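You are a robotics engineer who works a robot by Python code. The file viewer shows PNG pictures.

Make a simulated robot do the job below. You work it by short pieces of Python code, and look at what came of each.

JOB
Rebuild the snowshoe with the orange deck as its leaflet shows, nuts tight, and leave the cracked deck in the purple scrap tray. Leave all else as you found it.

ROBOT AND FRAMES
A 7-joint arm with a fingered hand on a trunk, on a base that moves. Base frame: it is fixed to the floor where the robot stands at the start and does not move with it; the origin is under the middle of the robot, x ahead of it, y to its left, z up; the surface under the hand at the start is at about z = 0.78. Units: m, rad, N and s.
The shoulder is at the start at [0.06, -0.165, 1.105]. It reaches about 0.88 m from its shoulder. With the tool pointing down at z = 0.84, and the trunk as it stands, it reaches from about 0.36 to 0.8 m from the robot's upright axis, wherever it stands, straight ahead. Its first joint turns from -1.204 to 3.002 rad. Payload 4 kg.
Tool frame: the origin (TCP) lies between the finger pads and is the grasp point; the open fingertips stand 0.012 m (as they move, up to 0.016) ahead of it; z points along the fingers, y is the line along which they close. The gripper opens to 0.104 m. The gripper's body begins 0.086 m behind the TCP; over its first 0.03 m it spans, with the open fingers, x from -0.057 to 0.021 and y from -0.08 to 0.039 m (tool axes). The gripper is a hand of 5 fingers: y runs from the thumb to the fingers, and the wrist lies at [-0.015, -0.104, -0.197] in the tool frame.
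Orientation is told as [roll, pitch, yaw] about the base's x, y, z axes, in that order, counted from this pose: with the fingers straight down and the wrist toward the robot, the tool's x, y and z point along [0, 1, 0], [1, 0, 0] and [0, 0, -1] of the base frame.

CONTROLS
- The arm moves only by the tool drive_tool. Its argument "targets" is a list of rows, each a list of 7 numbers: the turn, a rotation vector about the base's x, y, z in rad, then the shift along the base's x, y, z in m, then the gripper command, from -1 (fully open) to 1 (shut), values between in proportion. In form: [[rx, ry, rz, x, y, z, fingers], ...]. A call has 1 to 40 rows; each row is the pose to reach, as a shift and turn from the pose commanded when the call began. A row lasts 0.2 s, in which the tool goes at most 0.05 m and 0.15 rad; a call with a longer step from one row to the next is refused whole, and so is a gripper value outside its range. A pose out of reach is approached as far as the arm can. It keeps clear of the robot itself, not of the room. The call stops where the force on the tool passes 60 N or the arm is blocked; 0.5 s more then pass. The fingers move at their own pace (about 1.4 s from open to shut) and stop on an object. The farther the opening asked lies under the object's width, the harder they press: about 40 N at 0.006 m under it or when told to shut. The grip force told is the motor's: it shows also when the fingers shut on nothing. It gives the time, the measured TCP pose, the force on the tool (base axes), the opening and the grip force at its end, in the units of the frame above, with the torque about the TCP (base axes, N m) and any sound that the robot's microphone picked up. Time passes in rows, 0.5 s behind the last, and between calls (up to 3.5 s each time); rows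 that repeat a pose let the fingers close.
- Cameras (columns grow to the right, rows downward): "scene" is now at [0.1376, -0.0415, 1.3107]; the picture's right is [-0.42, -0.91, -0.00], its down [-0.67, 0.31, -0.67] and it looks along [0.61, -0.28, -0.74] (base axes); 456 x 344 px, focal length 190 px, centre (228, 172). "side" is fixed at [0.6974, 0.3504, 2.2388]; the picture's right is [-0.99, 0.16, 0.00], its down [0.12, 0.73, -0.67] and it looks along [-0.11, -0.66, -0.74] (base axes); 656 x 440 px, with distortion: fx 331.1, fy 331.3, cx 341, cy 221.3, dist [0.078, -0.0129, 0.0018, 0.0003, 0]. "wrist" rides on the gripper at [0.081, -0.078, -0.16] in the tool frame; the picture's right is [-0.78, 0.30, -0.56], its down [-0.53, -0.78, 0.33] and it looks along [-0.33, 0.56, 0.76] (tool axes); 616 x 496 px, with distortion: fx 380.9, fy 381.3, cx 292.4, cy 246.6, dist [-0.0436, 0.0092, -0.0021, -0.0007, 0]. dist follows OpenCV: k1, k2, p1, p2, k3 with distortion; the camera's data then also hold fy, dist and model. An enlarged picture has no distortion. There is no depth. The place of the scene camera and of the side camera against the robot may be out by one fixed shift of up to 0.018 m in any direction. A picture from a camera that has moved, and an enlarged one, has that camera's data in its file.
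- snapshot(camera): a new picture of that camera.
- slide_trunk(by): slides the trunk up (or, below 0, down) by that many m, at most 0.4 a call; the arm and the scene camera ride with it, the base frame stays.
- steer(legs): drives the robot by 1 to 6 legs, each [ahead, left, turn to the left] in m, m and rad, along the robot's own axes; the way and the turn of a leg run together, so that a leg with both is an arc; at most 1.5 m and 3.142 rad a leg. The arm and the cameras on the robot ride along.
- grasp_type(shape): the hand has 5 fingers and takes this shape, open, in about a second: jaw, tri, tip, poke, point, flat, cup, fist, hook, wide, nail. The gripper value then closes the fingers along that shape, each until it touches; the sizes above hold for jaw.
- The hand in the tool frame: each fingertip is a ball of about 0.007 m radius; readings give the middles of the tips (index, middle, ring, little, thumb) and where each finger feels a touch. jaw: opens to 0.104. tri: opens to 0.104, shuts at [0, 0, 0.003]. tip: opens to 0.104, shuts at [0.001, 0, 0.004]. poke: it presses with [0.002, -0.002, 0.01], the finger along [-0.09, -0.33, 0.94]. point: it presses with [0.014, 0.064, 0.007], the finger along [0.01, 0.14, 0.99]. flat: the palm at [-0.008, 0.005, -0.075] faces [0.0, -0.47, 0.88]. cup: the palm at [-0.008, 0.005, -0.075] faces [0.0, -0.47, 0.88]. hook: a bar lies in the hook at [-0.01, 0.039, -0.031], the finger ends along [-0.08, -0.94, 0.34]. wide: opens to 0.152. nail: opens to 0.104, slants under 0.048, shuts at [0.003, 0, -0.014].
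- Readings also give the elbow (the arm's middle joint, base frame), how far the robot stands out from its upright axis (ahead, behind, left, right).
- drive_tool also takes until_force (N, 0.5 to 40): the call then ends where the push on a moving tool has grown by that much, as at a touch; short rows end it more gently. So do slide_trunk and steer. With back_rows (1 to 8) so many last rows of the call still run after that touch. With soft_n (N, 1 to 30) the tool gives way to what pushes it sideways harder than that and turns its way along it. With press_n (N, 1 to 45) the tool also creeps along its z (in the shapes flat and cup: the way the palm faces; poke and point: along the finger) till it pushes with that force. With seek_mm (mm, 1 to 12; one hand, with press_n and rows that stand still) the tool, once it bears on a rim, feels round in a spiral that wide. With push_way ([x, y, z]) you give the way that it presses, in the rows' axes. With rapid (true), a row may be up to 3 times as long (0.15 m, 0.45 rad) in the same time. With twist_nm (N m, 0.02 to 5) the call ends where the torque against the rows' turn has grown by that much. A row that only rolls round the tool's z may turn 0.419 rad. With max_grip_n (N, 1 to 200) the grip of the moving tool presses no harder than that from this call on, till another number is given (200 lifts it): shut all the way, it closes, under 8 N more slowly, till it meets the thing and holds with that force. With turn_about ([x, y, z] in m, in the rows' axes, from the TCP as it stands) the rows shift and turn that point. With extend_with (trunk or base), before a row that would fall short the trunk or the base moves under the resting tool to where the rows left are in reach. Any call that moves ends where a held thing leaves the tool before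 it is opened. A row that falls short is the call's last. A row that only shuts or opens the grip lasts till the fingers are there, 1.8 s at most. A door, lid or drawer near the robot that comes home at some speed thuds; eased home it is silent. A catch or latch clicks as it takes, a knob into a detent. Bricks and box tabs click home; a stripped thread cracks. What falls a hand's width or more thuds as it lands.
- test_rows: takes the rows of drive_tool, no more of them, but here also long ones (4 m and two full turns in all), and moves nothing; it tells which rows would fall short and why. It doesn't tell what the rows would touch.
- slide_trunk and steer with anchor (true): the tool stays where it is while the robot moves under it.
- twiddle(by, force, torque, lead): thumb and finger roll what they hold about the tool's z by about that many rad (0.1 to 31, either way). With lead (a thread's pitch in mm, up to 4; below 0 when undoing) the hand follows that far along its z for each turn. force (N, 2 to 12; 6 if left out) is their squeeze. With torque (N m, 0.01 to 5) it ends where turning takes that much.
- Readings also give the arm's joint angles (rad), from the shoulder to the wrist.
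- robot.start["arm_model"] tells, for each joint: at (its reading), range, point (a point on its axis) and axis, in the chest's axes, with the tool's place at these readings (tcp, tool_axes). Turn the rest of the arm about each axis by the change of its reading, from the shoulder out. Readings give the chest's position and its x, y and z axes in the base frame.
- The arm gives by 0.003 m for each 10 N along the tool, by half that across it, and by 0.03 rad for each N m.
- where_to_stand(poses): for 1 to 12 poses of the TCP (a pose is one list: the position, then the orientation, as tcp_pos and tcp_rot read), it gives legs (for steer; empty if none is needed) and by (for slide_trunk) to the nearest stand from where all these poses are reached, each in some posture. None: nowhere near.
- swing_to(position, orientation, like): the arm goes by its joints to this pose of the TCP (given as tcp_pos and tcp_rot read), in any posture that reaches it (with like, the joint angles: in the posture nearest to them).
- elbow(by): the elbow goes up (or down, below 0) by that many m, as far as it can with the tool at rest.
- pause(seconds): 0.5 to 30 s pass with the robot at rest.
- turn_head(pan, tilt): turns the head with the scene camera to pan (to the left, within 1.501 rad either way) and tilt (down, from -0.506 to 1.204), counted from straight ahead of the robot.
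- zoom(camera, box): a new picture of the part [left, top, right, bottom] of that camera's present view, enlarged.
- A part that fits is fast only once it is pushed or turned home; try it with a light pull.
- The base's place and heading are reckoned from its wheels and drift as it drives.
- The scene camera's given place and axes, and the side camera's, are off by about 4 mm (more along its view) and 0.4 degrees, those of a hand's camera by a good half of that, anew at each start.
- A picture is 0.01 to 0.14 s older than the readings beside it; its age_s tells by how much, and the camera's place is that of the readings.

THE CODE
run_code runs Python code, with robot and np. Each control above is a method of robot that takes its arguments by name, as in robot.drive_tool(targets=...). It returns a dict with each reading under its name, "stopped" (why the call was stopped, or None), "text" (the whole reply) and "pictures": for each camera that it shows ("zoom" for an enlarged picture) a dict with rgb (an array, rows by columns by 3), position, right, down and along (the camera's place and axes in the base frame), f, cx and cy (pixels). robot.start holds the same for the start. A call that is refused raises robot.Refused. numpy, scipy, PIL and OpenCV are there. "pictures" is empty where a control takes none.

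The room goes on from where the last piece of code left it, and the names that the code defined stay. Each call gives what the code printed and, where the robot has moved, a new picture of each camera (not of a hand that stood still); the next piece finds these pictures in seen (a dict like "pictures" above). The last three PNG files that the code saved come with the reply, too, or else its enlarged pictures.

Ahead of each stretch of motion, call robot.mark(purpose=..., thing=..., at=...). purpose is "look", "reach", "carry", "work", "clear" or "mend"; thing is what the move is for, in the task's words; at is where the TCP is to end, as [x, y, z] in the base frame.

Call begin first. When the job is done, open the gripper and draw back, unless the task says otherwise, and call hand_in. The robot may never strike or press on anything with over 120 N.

Request:
begin()

```text
The code runs in /workdir/runs/start0.
time_s: 0.0
tcp_pos: [0.6162, -0.1089, 1.0033]
tcp_rot: [0.002, 0.001, 0.0]
ft_force: [0.7, 1.0, -0.8]
moment: [0.02, 0.01, 0.01]
width: 0.1037
grip_force: 0.2
shape: jaw
fingertips: [[0.0057, 0.058, 0.0022], [-0.0107, 0.0593, 0.0048], [-0.0282, 0.0589, -0.0003], [-0.0431, 0.0578, -0.0187], [-0.0003, -0.0588, 0.0022]]
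joint angles: [1.527, 0.698, -1.223, 1.721, -2.096, 1.524, -2.201]
elbow: [0.3309, -0.3681, 1.1004]
trunk travel left (down, up): [-0.6, 0.31]
robot x, y, heading: [0.0018, -0.0006, -0.002]
stands out: [0.693, 0.24, 0.24, 0.448]
chest position: [0.0028, -0.0028, 1.1051]
chest axes: [[1.0, 0.0, -0.0029], [0.0, 1.0, 0.0024], [0.0029, -0.0024, 1.0]]
head pan, tilt: [-0.429, 0.831]
at 0 s; pictures: scene, wrist, side
```

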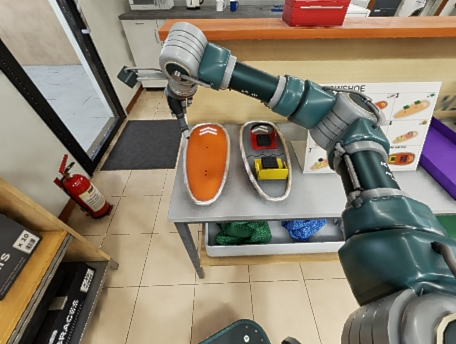

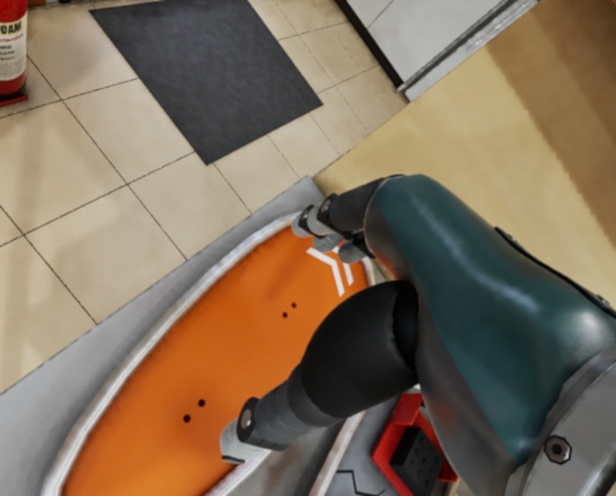

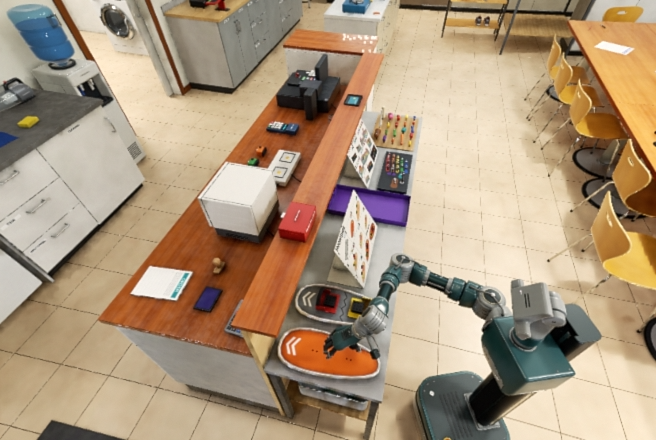

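```python
import numpy as np, cv2
from PIL import Image
print(robot.start.keys())
print(robot.start['arm_model'])
def save(p,name):
    Image.fromarray(p['rgb']).save(name)
r=robot.zoom(camera='scene',box=[170,110,310,220]); save(r['pictures']['zoom'],'a.png'); print({k:v for k,v in r['pictures']['zoom'].items() if k!='rgb'}, r['pictures']['zoom']['rgb'].shape)
r=robot.zoom(camera='scene',box=[296,72,452,190]); save(r['pictures']['zoom'],'b.png')
r=robot.zoom(camera='side',box=[270,270,400,390]); save(r['pictures']['zoom'],'c.png')
```

```text
dict_keys(['stopped', 'text', 'time_s', 'tcp_pos', 'tcp_rot', 'ft_force', 'moment', 'width', 'grip_force', 'shape', 'fingertips', 'joint angles', 'elbow', 'trunk travel left (down, up)', 'robot x, y, heading', 'stands out', 'chest position', 'chest axes', 'head pan, tilt', 'pictures', 'arm_model'])
{'at': [1.52734, 0.69883, -1.2233, 1.7202, -2.09666, 1.52297, -2.20016], 'range': [[-1.15192, 2.96706], [-0.40143, 2.56563], [-2.56563, 2.56563], [0.03491, 2.51327], [-2.86234, 2.86234], [-2.00713, 2.00713], [-3.00197, 3.00197]], 'point': [[0.0567, -0.0923, 0.0003], [0.0567, -0.1623, 0.0005], [0.1348, -0.2279, -0.0025], [0.3292, -0.3666, -0.0033], [0.3971, -0.2944, 0.0293], [0.5053, -0.1186, 0.0979], [0.5386, -0.1187, 0.0541]], 'axis': [[0.0, -1.0, 0.0024], [-0.0405, -0.0024, -0.9992], [0.765, -0.6434, -0.0295], [-0.1808, -0.2584, 0.949], [0.4975, 0.8083, 0.3149], [-0.6431, 0.5873, -0.4915], [0.6053, -0.0033, -0.796]], 'slides': [False, False, False, False, False, False, False], 'tcp': [0.6107, -0.1043, -0.099], 'tool_axes': [[0.0006, 1.0, -0.0036], [1.0, -0.0006, 0.0044], [0.0044, -0.0036, -1.0]]}
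{'position': array([ 0.1376, -0.0415,  1.3107]), 'right': array([-0.416 , -0.9094, -0.001 ]), 'down': array([-0.6739,  0.309 , -0.6711]), 'along': array([ 0.6105, -0.2785, -0.7414]), 'f': 594.9, 'cx': 190.5, 'cy': 193.9, 'age_s': 0.042} (344, 456, 3)
at 0 s; pictures: a.png, b.png, c.png
```

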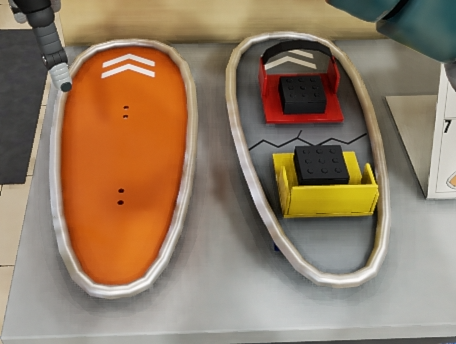

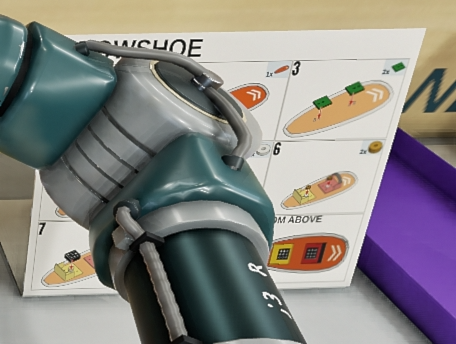

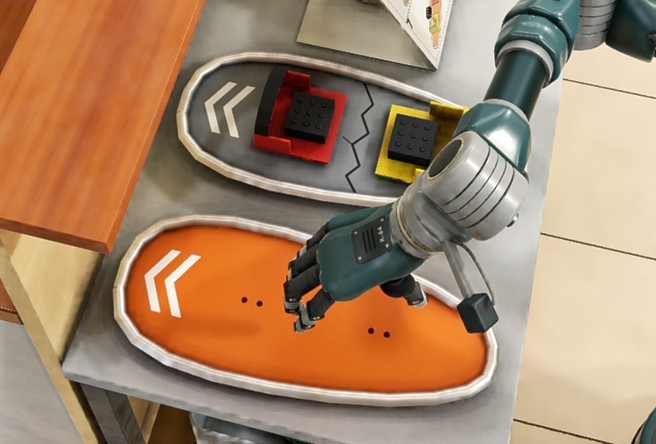

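```python
r=robot.zoom(camera='side',box=[320,185,400,295]); save(r['pictures']['zoom'],'a.png')
r=robot.zoom(camera='side',box=[320,100,440,230]); save(r['pictures']['zoom'],'b.png')
r=robot.zoom(camera='scene',box=[235,115,305,205]); save(r['pictures']['zoom'],'c.png')
```

```text
at 0 s; pictures: a.png, b.png, c.png
```

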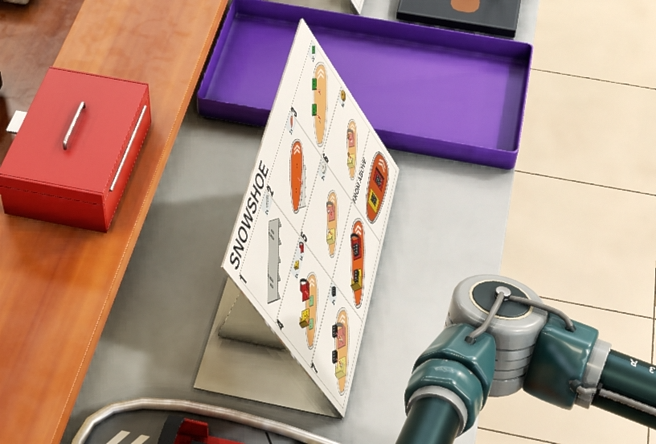

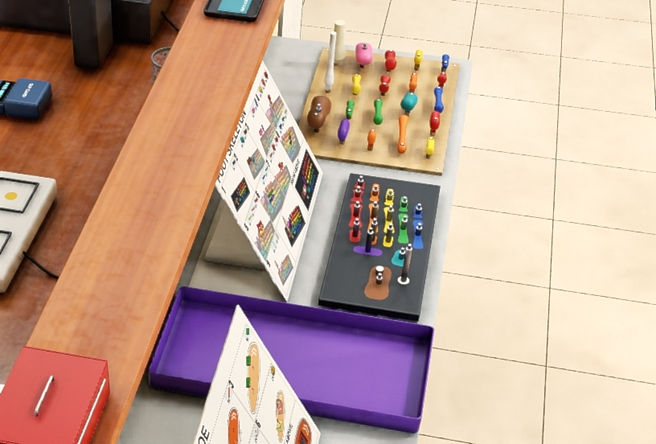

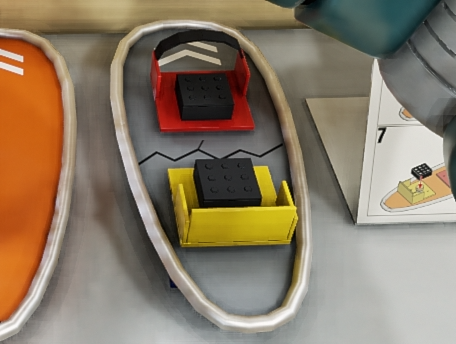

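```python
def ray(p,u,v):
    d=np.array(p['along'])+np.array(p['right'])*(u-p['cx'])/p['f']+np.array(p['down'])*(v-p['cy'])/p.get('fy',p['f'])
    return np.array(p['position']),d/np.linalg.norm(d)
def hit(p,u,v,z):
    o,d=ray(p,u,v); return o+d*(z-o[2])/d[2]
def proj(p,X):
    X=np.atleast_2d(X)-np.array(p['position'])
    zz=X@np.array(p['along'])
    return np.stack([p['cx']+p['f']*(X@np.array(p['right']))/zz,p['cy']+p.get('fy',p['f'])*(X@np.array(p['down']))/zz],-1)
def tri(obs):
    A=np.zeros((3,3));b=np.zeros(3)
    for p,u,v in obs:
        o,d=ray(p,u,v);M=np.eye(3)-np.outer(d,d);A+=M;b+=M@o
    X=np.linalg.solve(A,b)
    return X,[np.round(proj(p,X)[0]-[u,v],1) for p,u,v in obs]
P=robot.zoom(camera='side',box=[320,185,400,295])['pictures']['zoom']
src=np.float32([[222,266],[302,18],[399,168],[345,417]])
dst=np.float32([[0,0],[1200,0],[1200,900],[0,900]])
H=cv2.getPerspectiveTransform(src,dst)
# mosaic from sharper zooms
out=np.zeros((900,1200,3),np.float32);wt=np.zeros((900,1200,1),np.float32)
uu,vv=np.meshgrid(np.arange(1200),np.arange(900))
q=np.stack([uu,vv,np.ones_like(uu)],-1)@np.linalg.inv(H).T; q=q[...,:2]/q[...,2:]
D=np.array(P['along'])+np.array(P['right'])*((q[...,0:1]-P['cx'])/P['f'])+np.array(P['down'])*((q[...,1:2]-P['cy'])/P['f'])
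for box in ([310,180,410,247],[310,215,410,282],[310,235,410,302]):
    Z=robot.zoom(camera='side',box=box)['pictures']['zoom']
    m=proj(Z,(D+np.array(Z['position'])).reshape(-1,3)).reshape(900,1200,2).astype(np.float32)
    im=cv2.remap(Z['rgb'],m[...,0],m[...,1],cv2.INTER_CUBIC).astype(np.float32)
    w=((m[...,0]>2)&(m[...,0]<653)&(m[...,1]>2)&(m[...,1]<437))[...,None]
    out+=im*w;wt+=w
Image.fromarray((out/np.maximum(wt,1)).astype(np.uint8)).save('a.png')
```

```text
at 0 s; pictures: a.png
```

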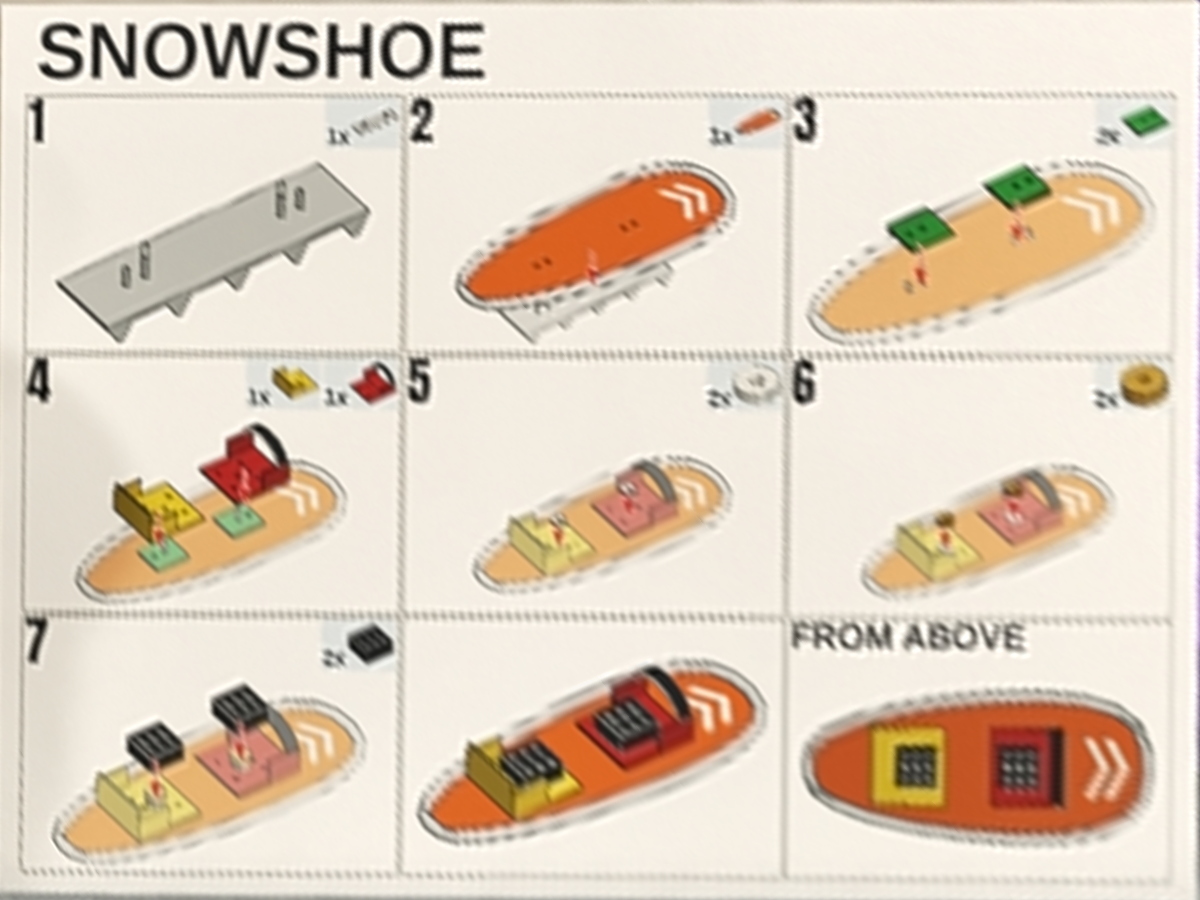

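```python
def zoom(cam,box,name=None,scale=1):
    p=robot.zoom(camera=cam,box=[float(b) for b in box])['pictures']['zoom']
    if name:
        im=p['rgb']
        if scale!=1: im=cv2.resize(im,None,fx=scale,fy=scale,interpolation=cv2.INTER_CUBIC)
        Image.fromarray(im).save(name)
    return p
S1=zoom('scene',[232,120,308,178],'a.png',2)
S2=zoom('side',[285,275,385,342],'b.png',2)
S3=zoom('wrist',[100,200,480,496],'c.png',2)
for p in (S1,S2,S3): print({k:v for k,v in p.items() if k!='rgb'})
```

```text
{'position': array([ 0.1376, -0.0415,  1.3107]), 'right': array([-0.416 , -0.9094, -0.001 ]), 'down': array([-0.6739,  0.309 , -0.6711]), 'along': array([ 0.6105, -0.2785, -0.7414]), 'f': 1128.2, 'cx': -21.1, 'cy': 308.4, 'age_s': 0.042}
{'position': array([0.6974, 0.3504, 2.2388]), 'right': array([-0.9867,  0.1625,  0.    ]), 'down': array([ 0.1204,  0.731 , -0.6717]), 'along': array([-0.1091, -0.6628, -0.7408]), 'f': 2182.5, 'cx': 367.2, 'cy': -346.8, 'age_s': 0.046}
{'position': array([ 0.5387, -0.028 ,  1.1619]), 'right': array([ 0.2958, -0.7773,  0.5553]), 'down': array([-0.7784, -0.533 , -0.3315]), 'along': array([ 0.5537, -0.3342, -0.7628]), 'f': 599.2, 'cx': 311.4, 'cy': 84.4, 'age_s': 0.028}
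at 0 s; pictures: a.png, b.png, c.png
```

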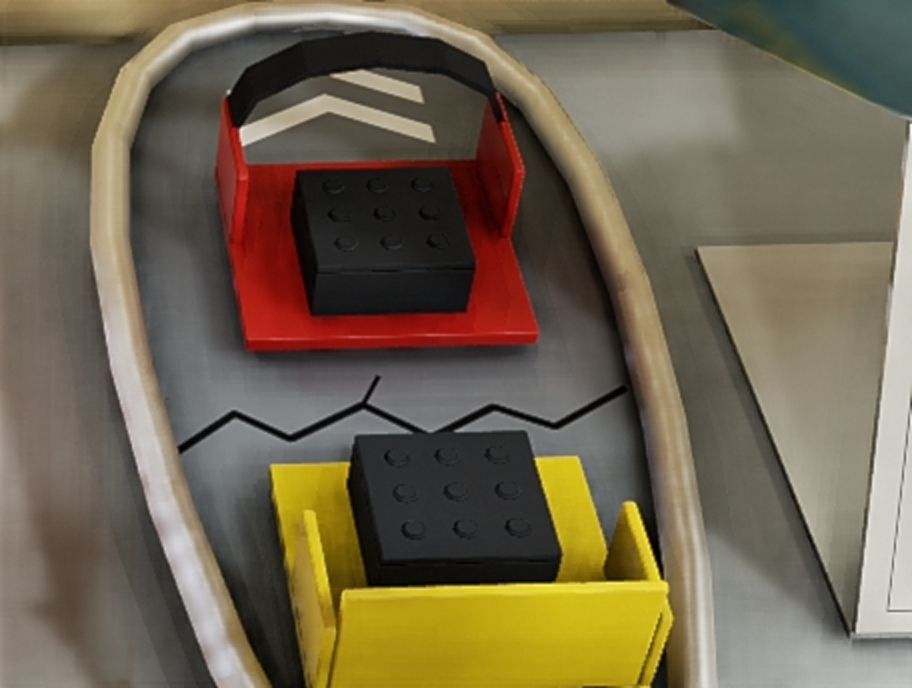

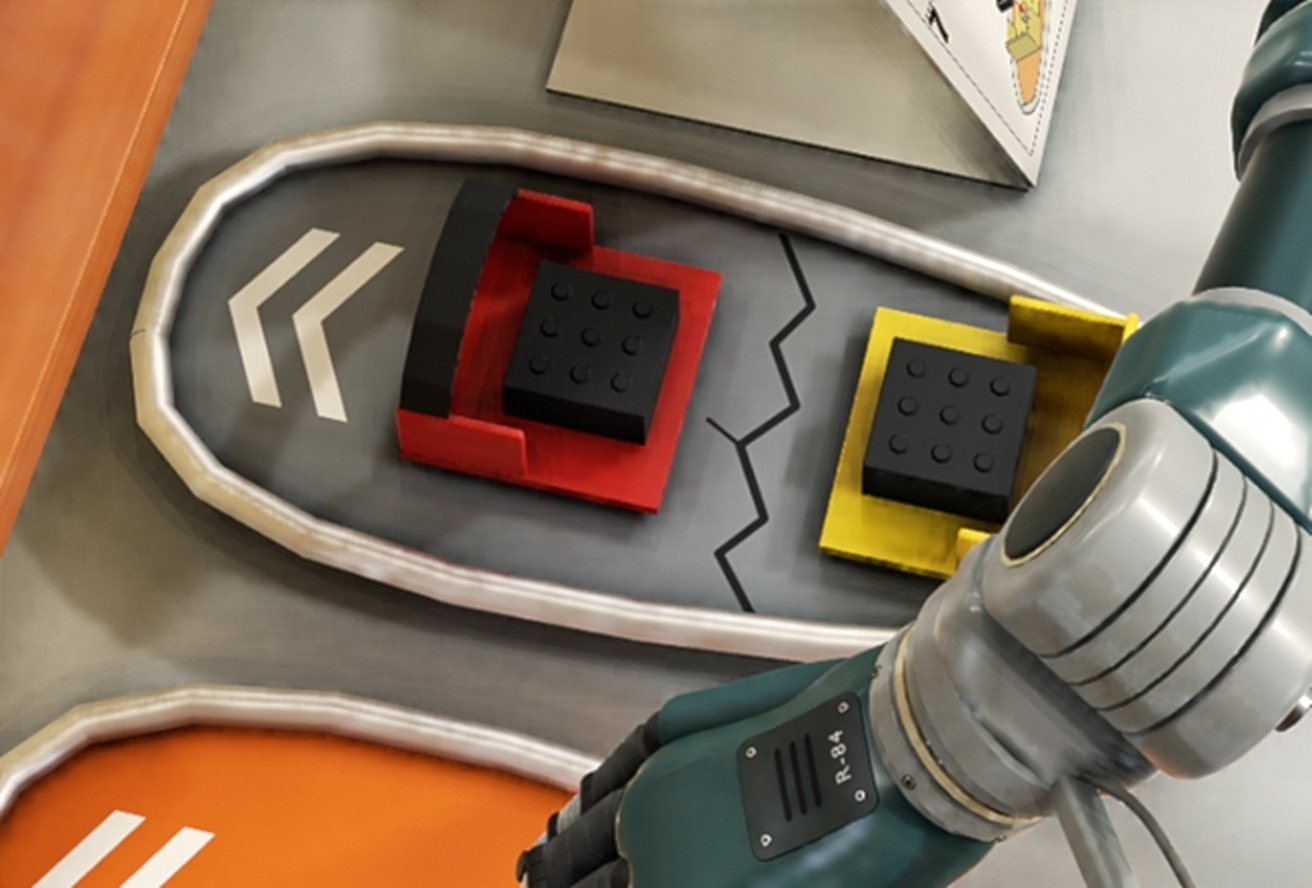

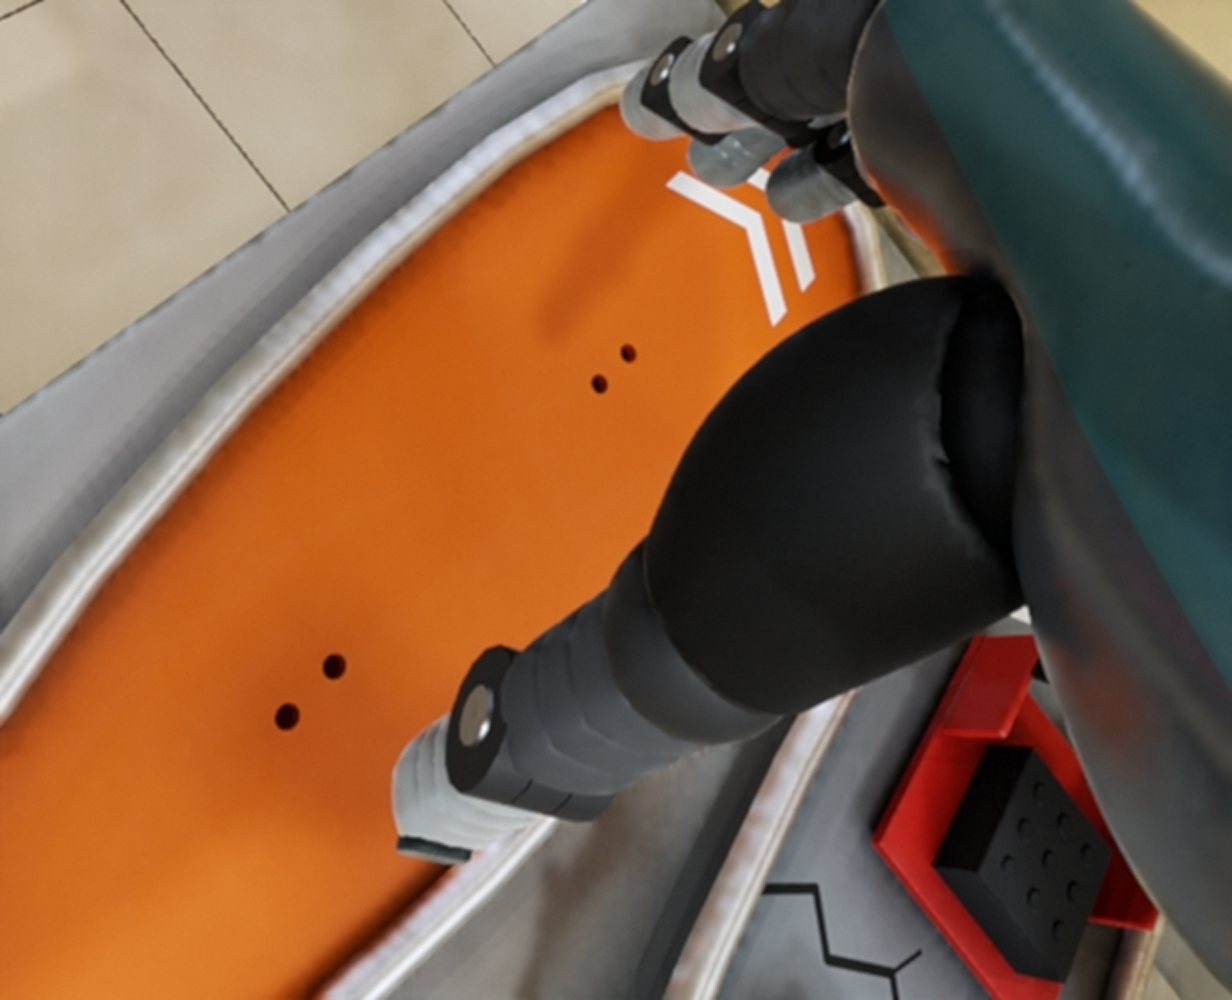

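```python
S4=zoom('scene',[165,115,255,215],'a.png',2.5)
S5=zoom('side',[272,315,388,392],'b.png',2)
S6=zoom('scene',[232,145,308,205],'c.png',2)
```

```text
at 0 s; pictures: a.png, b.png, c.png
```

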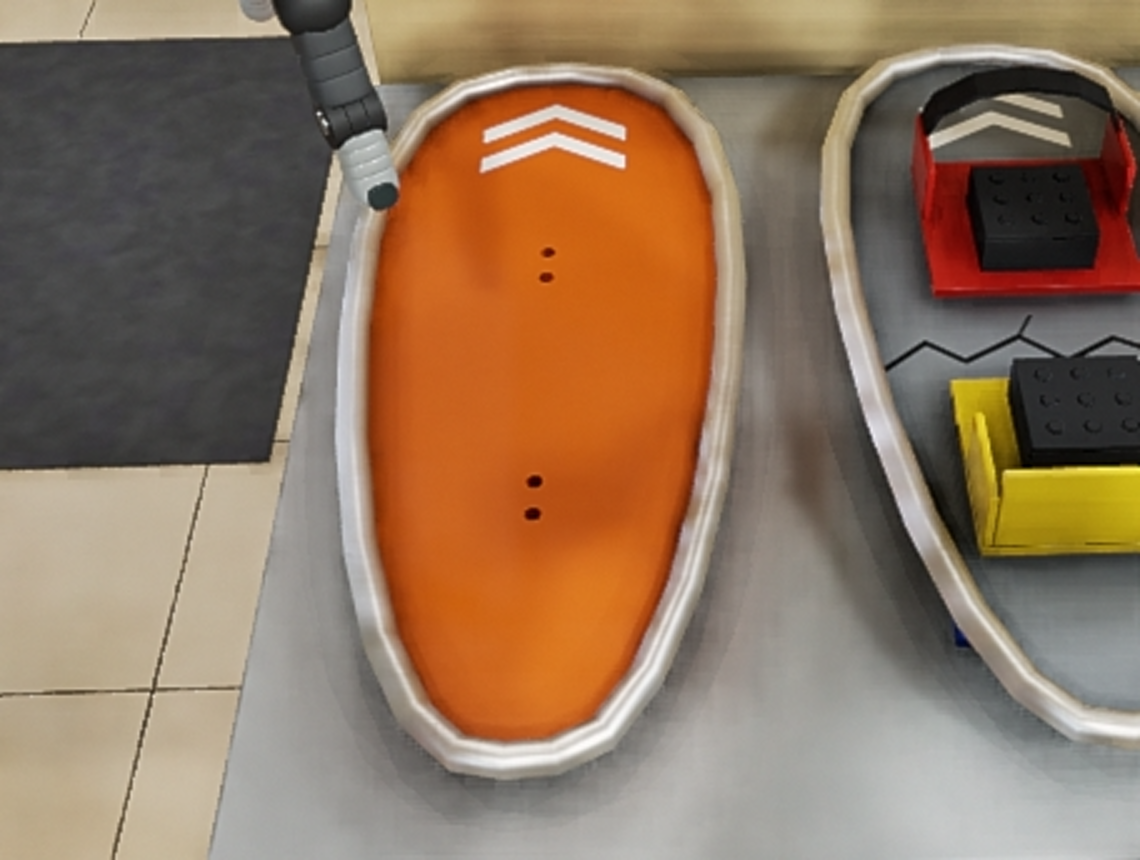

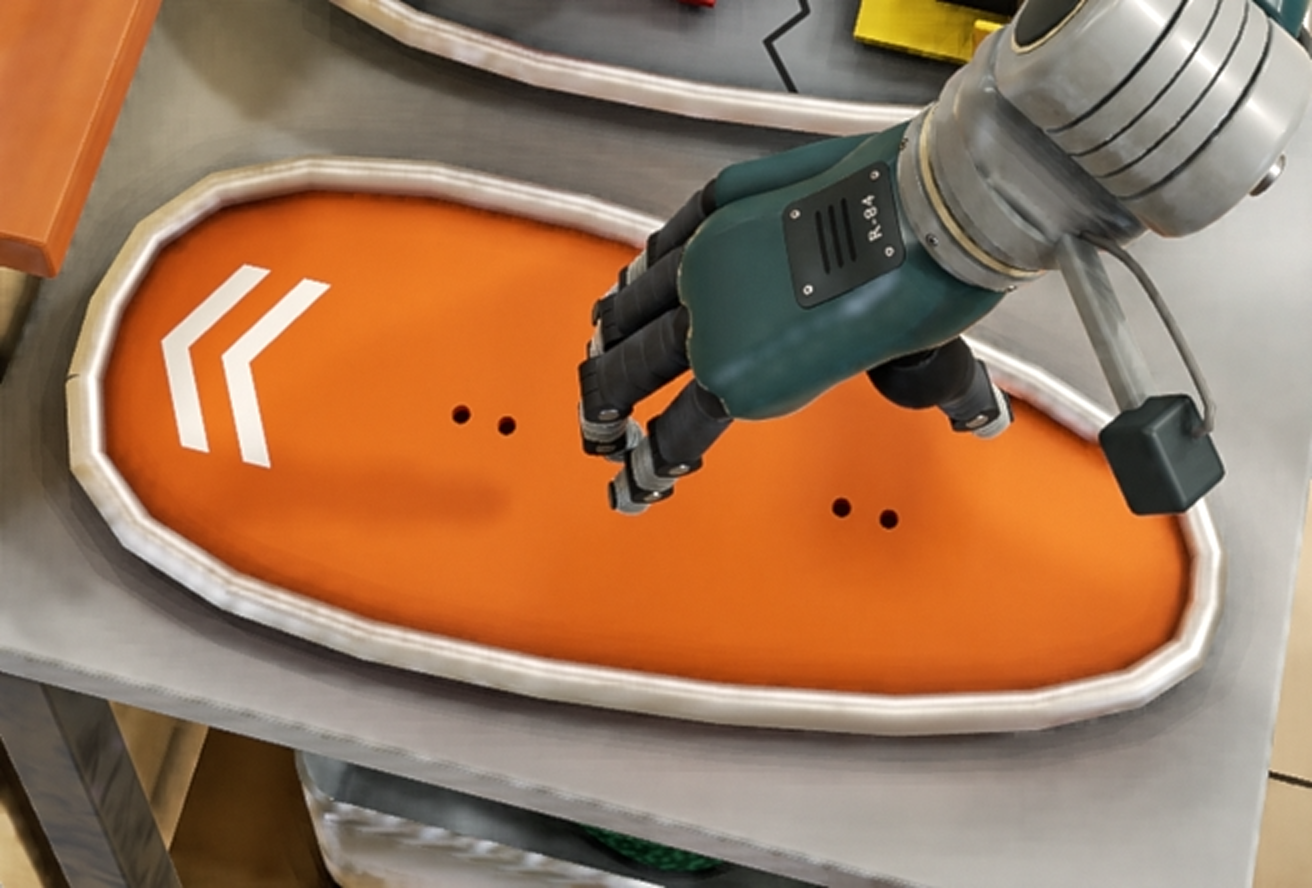

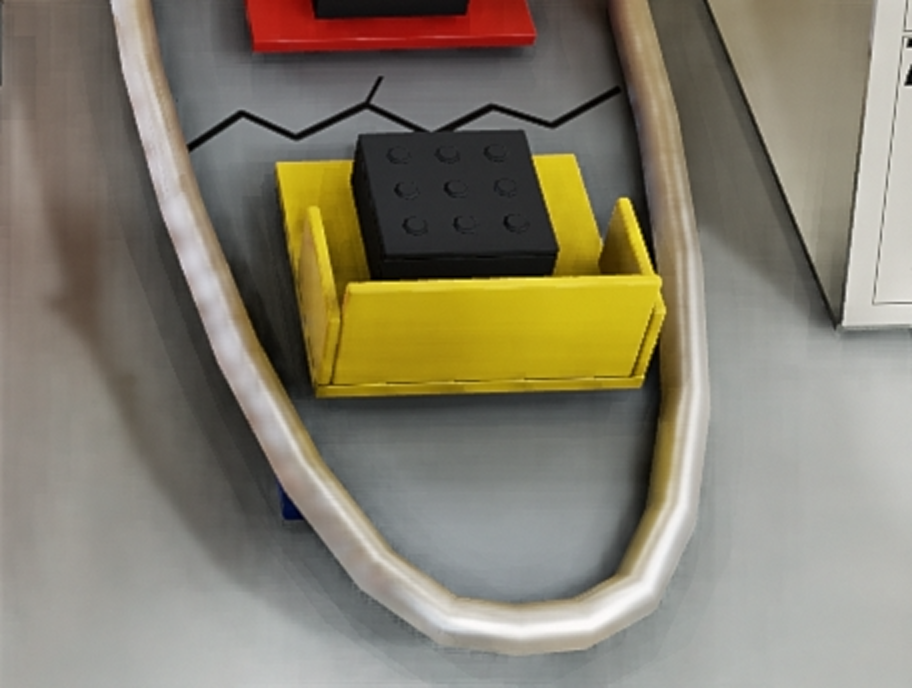

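```python
def px(p,u,v,s): return (p,(u+0.5)/s-0.5,(v+0.5)/s-0.5)
F={
'h1':[px(S4,548,252,2.5),px(S5,461,414,2),px(S3,628,353,2)],
'h2':[px(S4,546,277,2.5),px(S5,507,425,2),px(S3,599,384,2)],
'h3':[px(S4,534.5,481,2.5),px(S5,841,507,2),px(S3,334,666,2)],
'h4':[px(S4,532.5,513.5,2.5),px(S5,888.5,519,2),px(S3,287,716,2)],
'chevL':[px(S4,480,173,2.5),px(S5,270,467,2),px(S3,667,184,2)],
'chevR':[px(S4,626,170,2.5),px(S5,331,284,2),px(S3,773,326,2)],
'redpad_c':[px(S1,384,212,2),px(S2,590,335,2),px(S3,1049,858,2)],
'redpad_nl':[px(S1,316,273,2),px(S2,644,415,2),px(S3,975,873,2)],
'redpad_fl':[px(S1,298,171,2),px(S2,504,386,2),px(S3,1033,747,2)],
'red_nl':[px(S1,245,341,2),px(S2,658,505,2),px(S3,876,838,2)],
'crack_tip':[px(S1,379,376,2),px(S2,708,419,2),px(S3,921,951,2)],
'crack_1':[px(S1,233,412,2),px(S2,718,554,2),px(S3,815,888,2)],
'redpad_nr':[px(S1,475,268,2),px(S2,680,290,2)],
'redpad_fr':[px(S1,450,167,2),px(S2,541,261,2)],
'red_nr':[px(S1,539,334,2),px(S2,722,273,2)],
'yelpad_c':[px(S1,456,490,2),px(S2,950,413,2)],
'yelpad_fl':[px(S1,355,435,2),px(S2,864,464,2)],
'yelpad_fr':[px(S1,527,431,2),px(S2,895,338,2)],
'yelpad_nr':[px(S1,561,559,2),px(S2,1036,366,2)],
'yelpad_nl':[px(S1,381,565,2),px(S2,1008,494,2)],
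'yel_fl':[px(S1,271,465,2),px(S2,821,544,2)],
'yel_fr':[px(S1,580,457,2),px(S2,878,307,2)],
'leaf':[px(S1,696,247,2),px(S2,547,90,2)],
}
for k,o in F.items():
    X,e=tri(o); X2,e2=tri(o[:2]); print(k,np.round(X,4),e,'| fixed',np.round(X2,4),e2)
```

```text
h1 [ 0.7282 -0.2155  0.8067] [array([-1.7,  0.7]), array([-1.7,  2.4]), array([3.9, 4. ])] | fixed [ 0.7268 -0.217   0.808 ] [array([-0.2,  0.2]), array([-0.2, -0.5])]
h2 [ 0.7115 -0.2084  0.8067] [array([-1.6,  0.6]), array([-1.7,  2.6]), array([3.9, 4.1])] | fixed [ 0.7101 -0.2099  0.808 ] [array([-0.1,  0.1]), array([-0.2, -0.3])]
h3 [ 0.5922 -0.1586  0.8052] [array([-2. ,  0.9]), array([-2. ,  2.3]), array([4.6, 5.4])] | fixed [ 0.5907 -0.16    0.8068] [array([-0.4,  0.3]), array([-0.3, -0.8])]
h4 [ 0.5755 -0.1516  0.805 ] [array([-2.1,  0.9]), array([-2.1,  2.1]), array([4.5, 5.7])] | fixed [ 0.574  -0.153   0.8068] [array([-0.5,  0.4]), array([-0.4, -0.9])]
chevL [ 0.8008 -0.2066  0.8075] [array([-1.2, -0.1]), array([-1.3,  2.9]), array([2.8, 3.6])] | fixed [ 0.7997 -0.2082  0.8078] [array([ 0.2, -0.1]), array([-0.1,  0.4])]
chevR [ 0.773  -0.2741  0.8063] [array([-1.6,  0.5]), array([-2.2,  2.6]), array([3.4, 4.3])] | fixed [ 0.7712 -0.2755  0.8077] [array([-0.1,  0.1]), array([-0.1, -0.3])]
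redpad_c [ 0.6257 -0.4179  0.8445] [array([-2.2,  3.1]), array([-3.7,  1.7]), array([4.5, 5.1])] | fixed [ 0.6231 -0.4169  0.8489] [array([-0.5,  0.4]), array([-0.1, -0.7])]
redpad_nl [ 0.611  -0.3845  0.842 ] [array([-0.8,  2. ]), array([-3.2,  2.7]), array([3.7, 4.5])] | fixed [ 0.6088 -0.3839  0.8456] [array([ 0.6, -0.2]), array([-0.1,  0.5])]
redpad_fl [ 0.6581 -0.4037  0.8442] [array([-2.6,  2.4]), array([-3.5,  1.1]), array([3.5, 4.7])] | fixed [ 0.6556 -0.4032  0.8475] [array([-0.9,  0.6]), array([-0.1, -1.1])]
red_nl [ 0.6109 -0.3597  0.8214] [array([-1.7,  2.7]), array([-4.4,  3.7]), array([5.1, 6.4])] | fixed [ 0.6079 -0.3591  0.8264] [array([ 0.5, -0.2]), array([-0.1,  0.4])]
crack_tip [ 0.5866 -0.3967  0.8116] [array([-2.7,  3.2]), array([-3.4,  0.8]), array([3.8, 4.9])] | fixed [ 0.5843 -0.3958  0.8159] [array([-1.2,  0.8]), array([-0.1, -1.4])]
crack_1 [ 0.5911 -0.3444  0.8119] [array([-2.7,  3.2]), array([-3. ,  1.3]), array([4.2, 4.4])] | fixed [ 0.5891 -0.3441  0.8158] [array([-1.1,  0.7]), array([-0.2, -1.3])]
redpad_nr [ 0.5888 -0.4306  0.8463] [array([-0.2,  0.2]), array([-0.1, -0.3])] | fixed [ 0.5888 -0.4306  0.8463] [array([-0.2,  0.2]), array([-0.1, -0.3])]
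redpad_fr [ 0.6361 -0.4505  0.8475] [array([-1.3,  0.8]), array([ 0. , -1.5])] | fixed [ 0.6361 -0.4505  0.8475] [array([-1.3,  0.8]), array([ 0. , -1.5])]
red_nr [ 0.5709 -0.4469  0.8262] [array([-1. ,  0.6]), array([-0. , -1.1])] | fixed [ 0.5709 -0.4469  0.8262] [array([-1. ,  0.6]), array([-0. , -1.1])]
yelpad_c [ 0.5031 -0.3668  0.8485] [array([-0.9,  0.6]), array([-0.1, -1. ])] | fixed [ 0.5031 -0.3668  0.8485] [array([-0.9,  0.6]), array([-0.1, -1. ])]
yelpad_fl [ 0.5362 -0.3531  0.8475] [array([-0.7,  0.5]), array([-0.1, -0.9])] | fixed [ 0.5362 -0.3531  0.8475] [array([-0.7,  0.5]), array([-0.1, -0.9])]
yelpad_fr [ 0.5163 -0.3999  0.8474] [array([-1.9,  1.1]), array([-0. , -1.9])] | fixed [ 0.5163 -0.3999  0.8474] [array([-1.9,  1.1]), array([-0. , -1.9])]
yelpad_nr [ 0.4693 -0.3809  0.8458] [array([-0.5,  0.4]), array([-0.1, -0.6])] | fixed [ 0.4693 -0.3809  0.8458] [array([-0.5,  0.4]), array([-0.1, -0.6])]
yelpad_nl [ 0.4891 -0.3341  0.8453] [array([ 0.5, -0.1]), array([-0.1,  0.3])] | fixed [ 0.4891 -0.3341  0.8453] [array([ 0.5, -0.1]), array([-0.1,  0.3])]
yel_fl [ 0.554  -0.3368  0.826 ] [array([-1. ,  0.7]), array([-0.2, -1.1])] | fixed [ 0.554  -0.3368  0.826 ] [array([-1. ,  0.7]), array([-0.2, -1.1])]
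yel_fr [ 0.5172 -0.4248  0.8259] [array([-1.9,  1. ]), array([ 0. , -1.9])] | fixed [ 0.5172 -0.4248  0.8259] [array([-1.9,  1. ]), array([ 0. , -1.9])]
leaf [ 0.6212 -0.558   0.7884] [array([-1.5,  0.8]), array([ 0.1, -1.6])] | fixed [ 0.6212 -0.558   0.7884] [array([-1.5,  0.8]), array([ 0.1, -1.6])]
at 0 s; pictures: none, as the robot has not moved
```

```python
th=np.arctan2(-0.217+0.153,0.7268-0.574); print(np.degrees(th), np.degrees(np.arctan2(-0.4169+0.3668,0.6231-0.5031)))
th=np.radians(-22.7)
A=np.array([np.cos(th),np.sin(th),0]);B=np.array([-np.sin(th),np.cos(th),0]);Z3=np.array([0,0,1.])
def T(a,b,z): return a*A+b*B+z*Z3
def ab(X): X=np.asarray(X); return np.stack([X@A,X@B,X[...,2]],-1)
def ortho(ps,ar,br,z,res,name=None,grid=0.05):
    aa=np.arange(ar[1],ar[0],-res);bb=np.arange(br[1],br[0],-res)
    Bm,Am=np.meshgrid(bb,aa)
    X=Am[...,None]*A+Bm[...,None]*B+z*Z3
    out=np.zeros(X.shape,np.uint8)
    for p in ps:
        m=proj(p,X.reshape(-1,3)).reshape(X.shape[0],X.shape[1],2).astype(np.float32)
        im=cv2.remap(p['rgb'],m[...,0],m[...,1],cv2.INTER_CUBIC)
        h,w=p['rgb'].shape[:2]
        ok=(m[...,0]>1)&(m[...,0]<w-2)&(m[...,1]>1)&(m[...,1]<h-2)
        out[ok]=im[ok]
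    if grid:
        ov=out.copy()
        for a in np.arange(np.ceil(ar[0]/grid)*grid,ar[1],grid):
            y=int(round((ar[1]-a)/res)); cv2.line(ov,(0,y),(ov.shape[1],y),(0,255,255),1); cv2.putText(out,'%.3f'%a,(2,y-2),0,0.4,(0,0,255),1);cv2.putText(ov,'%.3f'%a,(2,y-2),0,0.4,(0,0,255),1)
        for b in np.arange(np.ceil(br[0]/grid)*grid,br[1],grid):
            x=int(round((br[1]-b)/res)); cv2.line(ov,(x,0),(x,ov.shape[0]),(0,255,255),1); cv2.putText(out,'%.3f'%b,(x+2,12),0,0.4,(0,0,255),1);cv2.putText(ov,'%.3f'%b,(x+2,12),0,0.4,(0,0,255),1)
        out=cv2.addWeighted(out,0.7,ov,0.3,0)
    if name: Image.fromarray(out).save(name)
    return out
sd=[zoom('side',b) for b in ([200,150,500,420],[300,170,440,264],[290,240,430,334],[262,310,402,404])]
ortho(sd,(0.35,1.05),(-1.0,0.25),0.787,0.0009,'a.png',0.1)
sc=[zoom('scene',b) for b in ([140,60,456,260],[160,110,310,230])]
ortho(sc,(0.35,1.05),(-1.0,0.25),0.787,0.0009,'b.png',0.1)
ortho([S5],(0.42,0.96),(-0.06,0.22),0.8075,0.0005,'c.png',0.02)
for k,o in F.items(): print(k,np.round(ab(tri(o[:2])[0]),4))
```

```text
-22.726283435461486 -22.6605363019993
h1 [0.7543 0.0803 0.808 ]
h2 [0.7361 0.0804 0.808 ]
h3 [0.6067 0.0803 0.8068]
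h4 [0.5886 0.0804 0.8068]
chevL [0.8181 0.1165 0.8078]
chevR [0.8178 0.0435 0.8077]
redpad_c [ 0.7357 -0.1442  0.8489]
redpad_nl [ 0.7098 -0.1192  0.8456]
redpad_fl [ 0.7604 -0.119   0.8475]
red_nl [ 0.6994 -0.0967  0.8264]
crack_tip [ 0.6918 -0.1396  0.8159]
crack_1 [ 0.6763 -0.0901  0.8158]
redpad_nr [ 0.7093 -0.17    0.8463]
redpad_fr [ 0.7607 -0.1702  0.8475]
red_nr [ 0.6991 -0.192   0.8262]
yelpad_c [ 0.6057 -0.1443  0.8485]
yelpad_fl [ 0.631  -0.1188  0.8475]
yelpad_fr [ 0.6306 -0.1697  0.8474]
yelpad_nr [ 0.5799 -0.1703  0.8458]
yelpad_nl [ 0.5801 -0.1195  0.8453]
yel_fl [ 0.6411 -0.097   0.826 ]
yel_fr [ 0.6411 -0.1923  0.8259]
leaf [ 0.7884 -0.275   0.7884]
at 0 s; pictures: a.png, b.png, c.png
```

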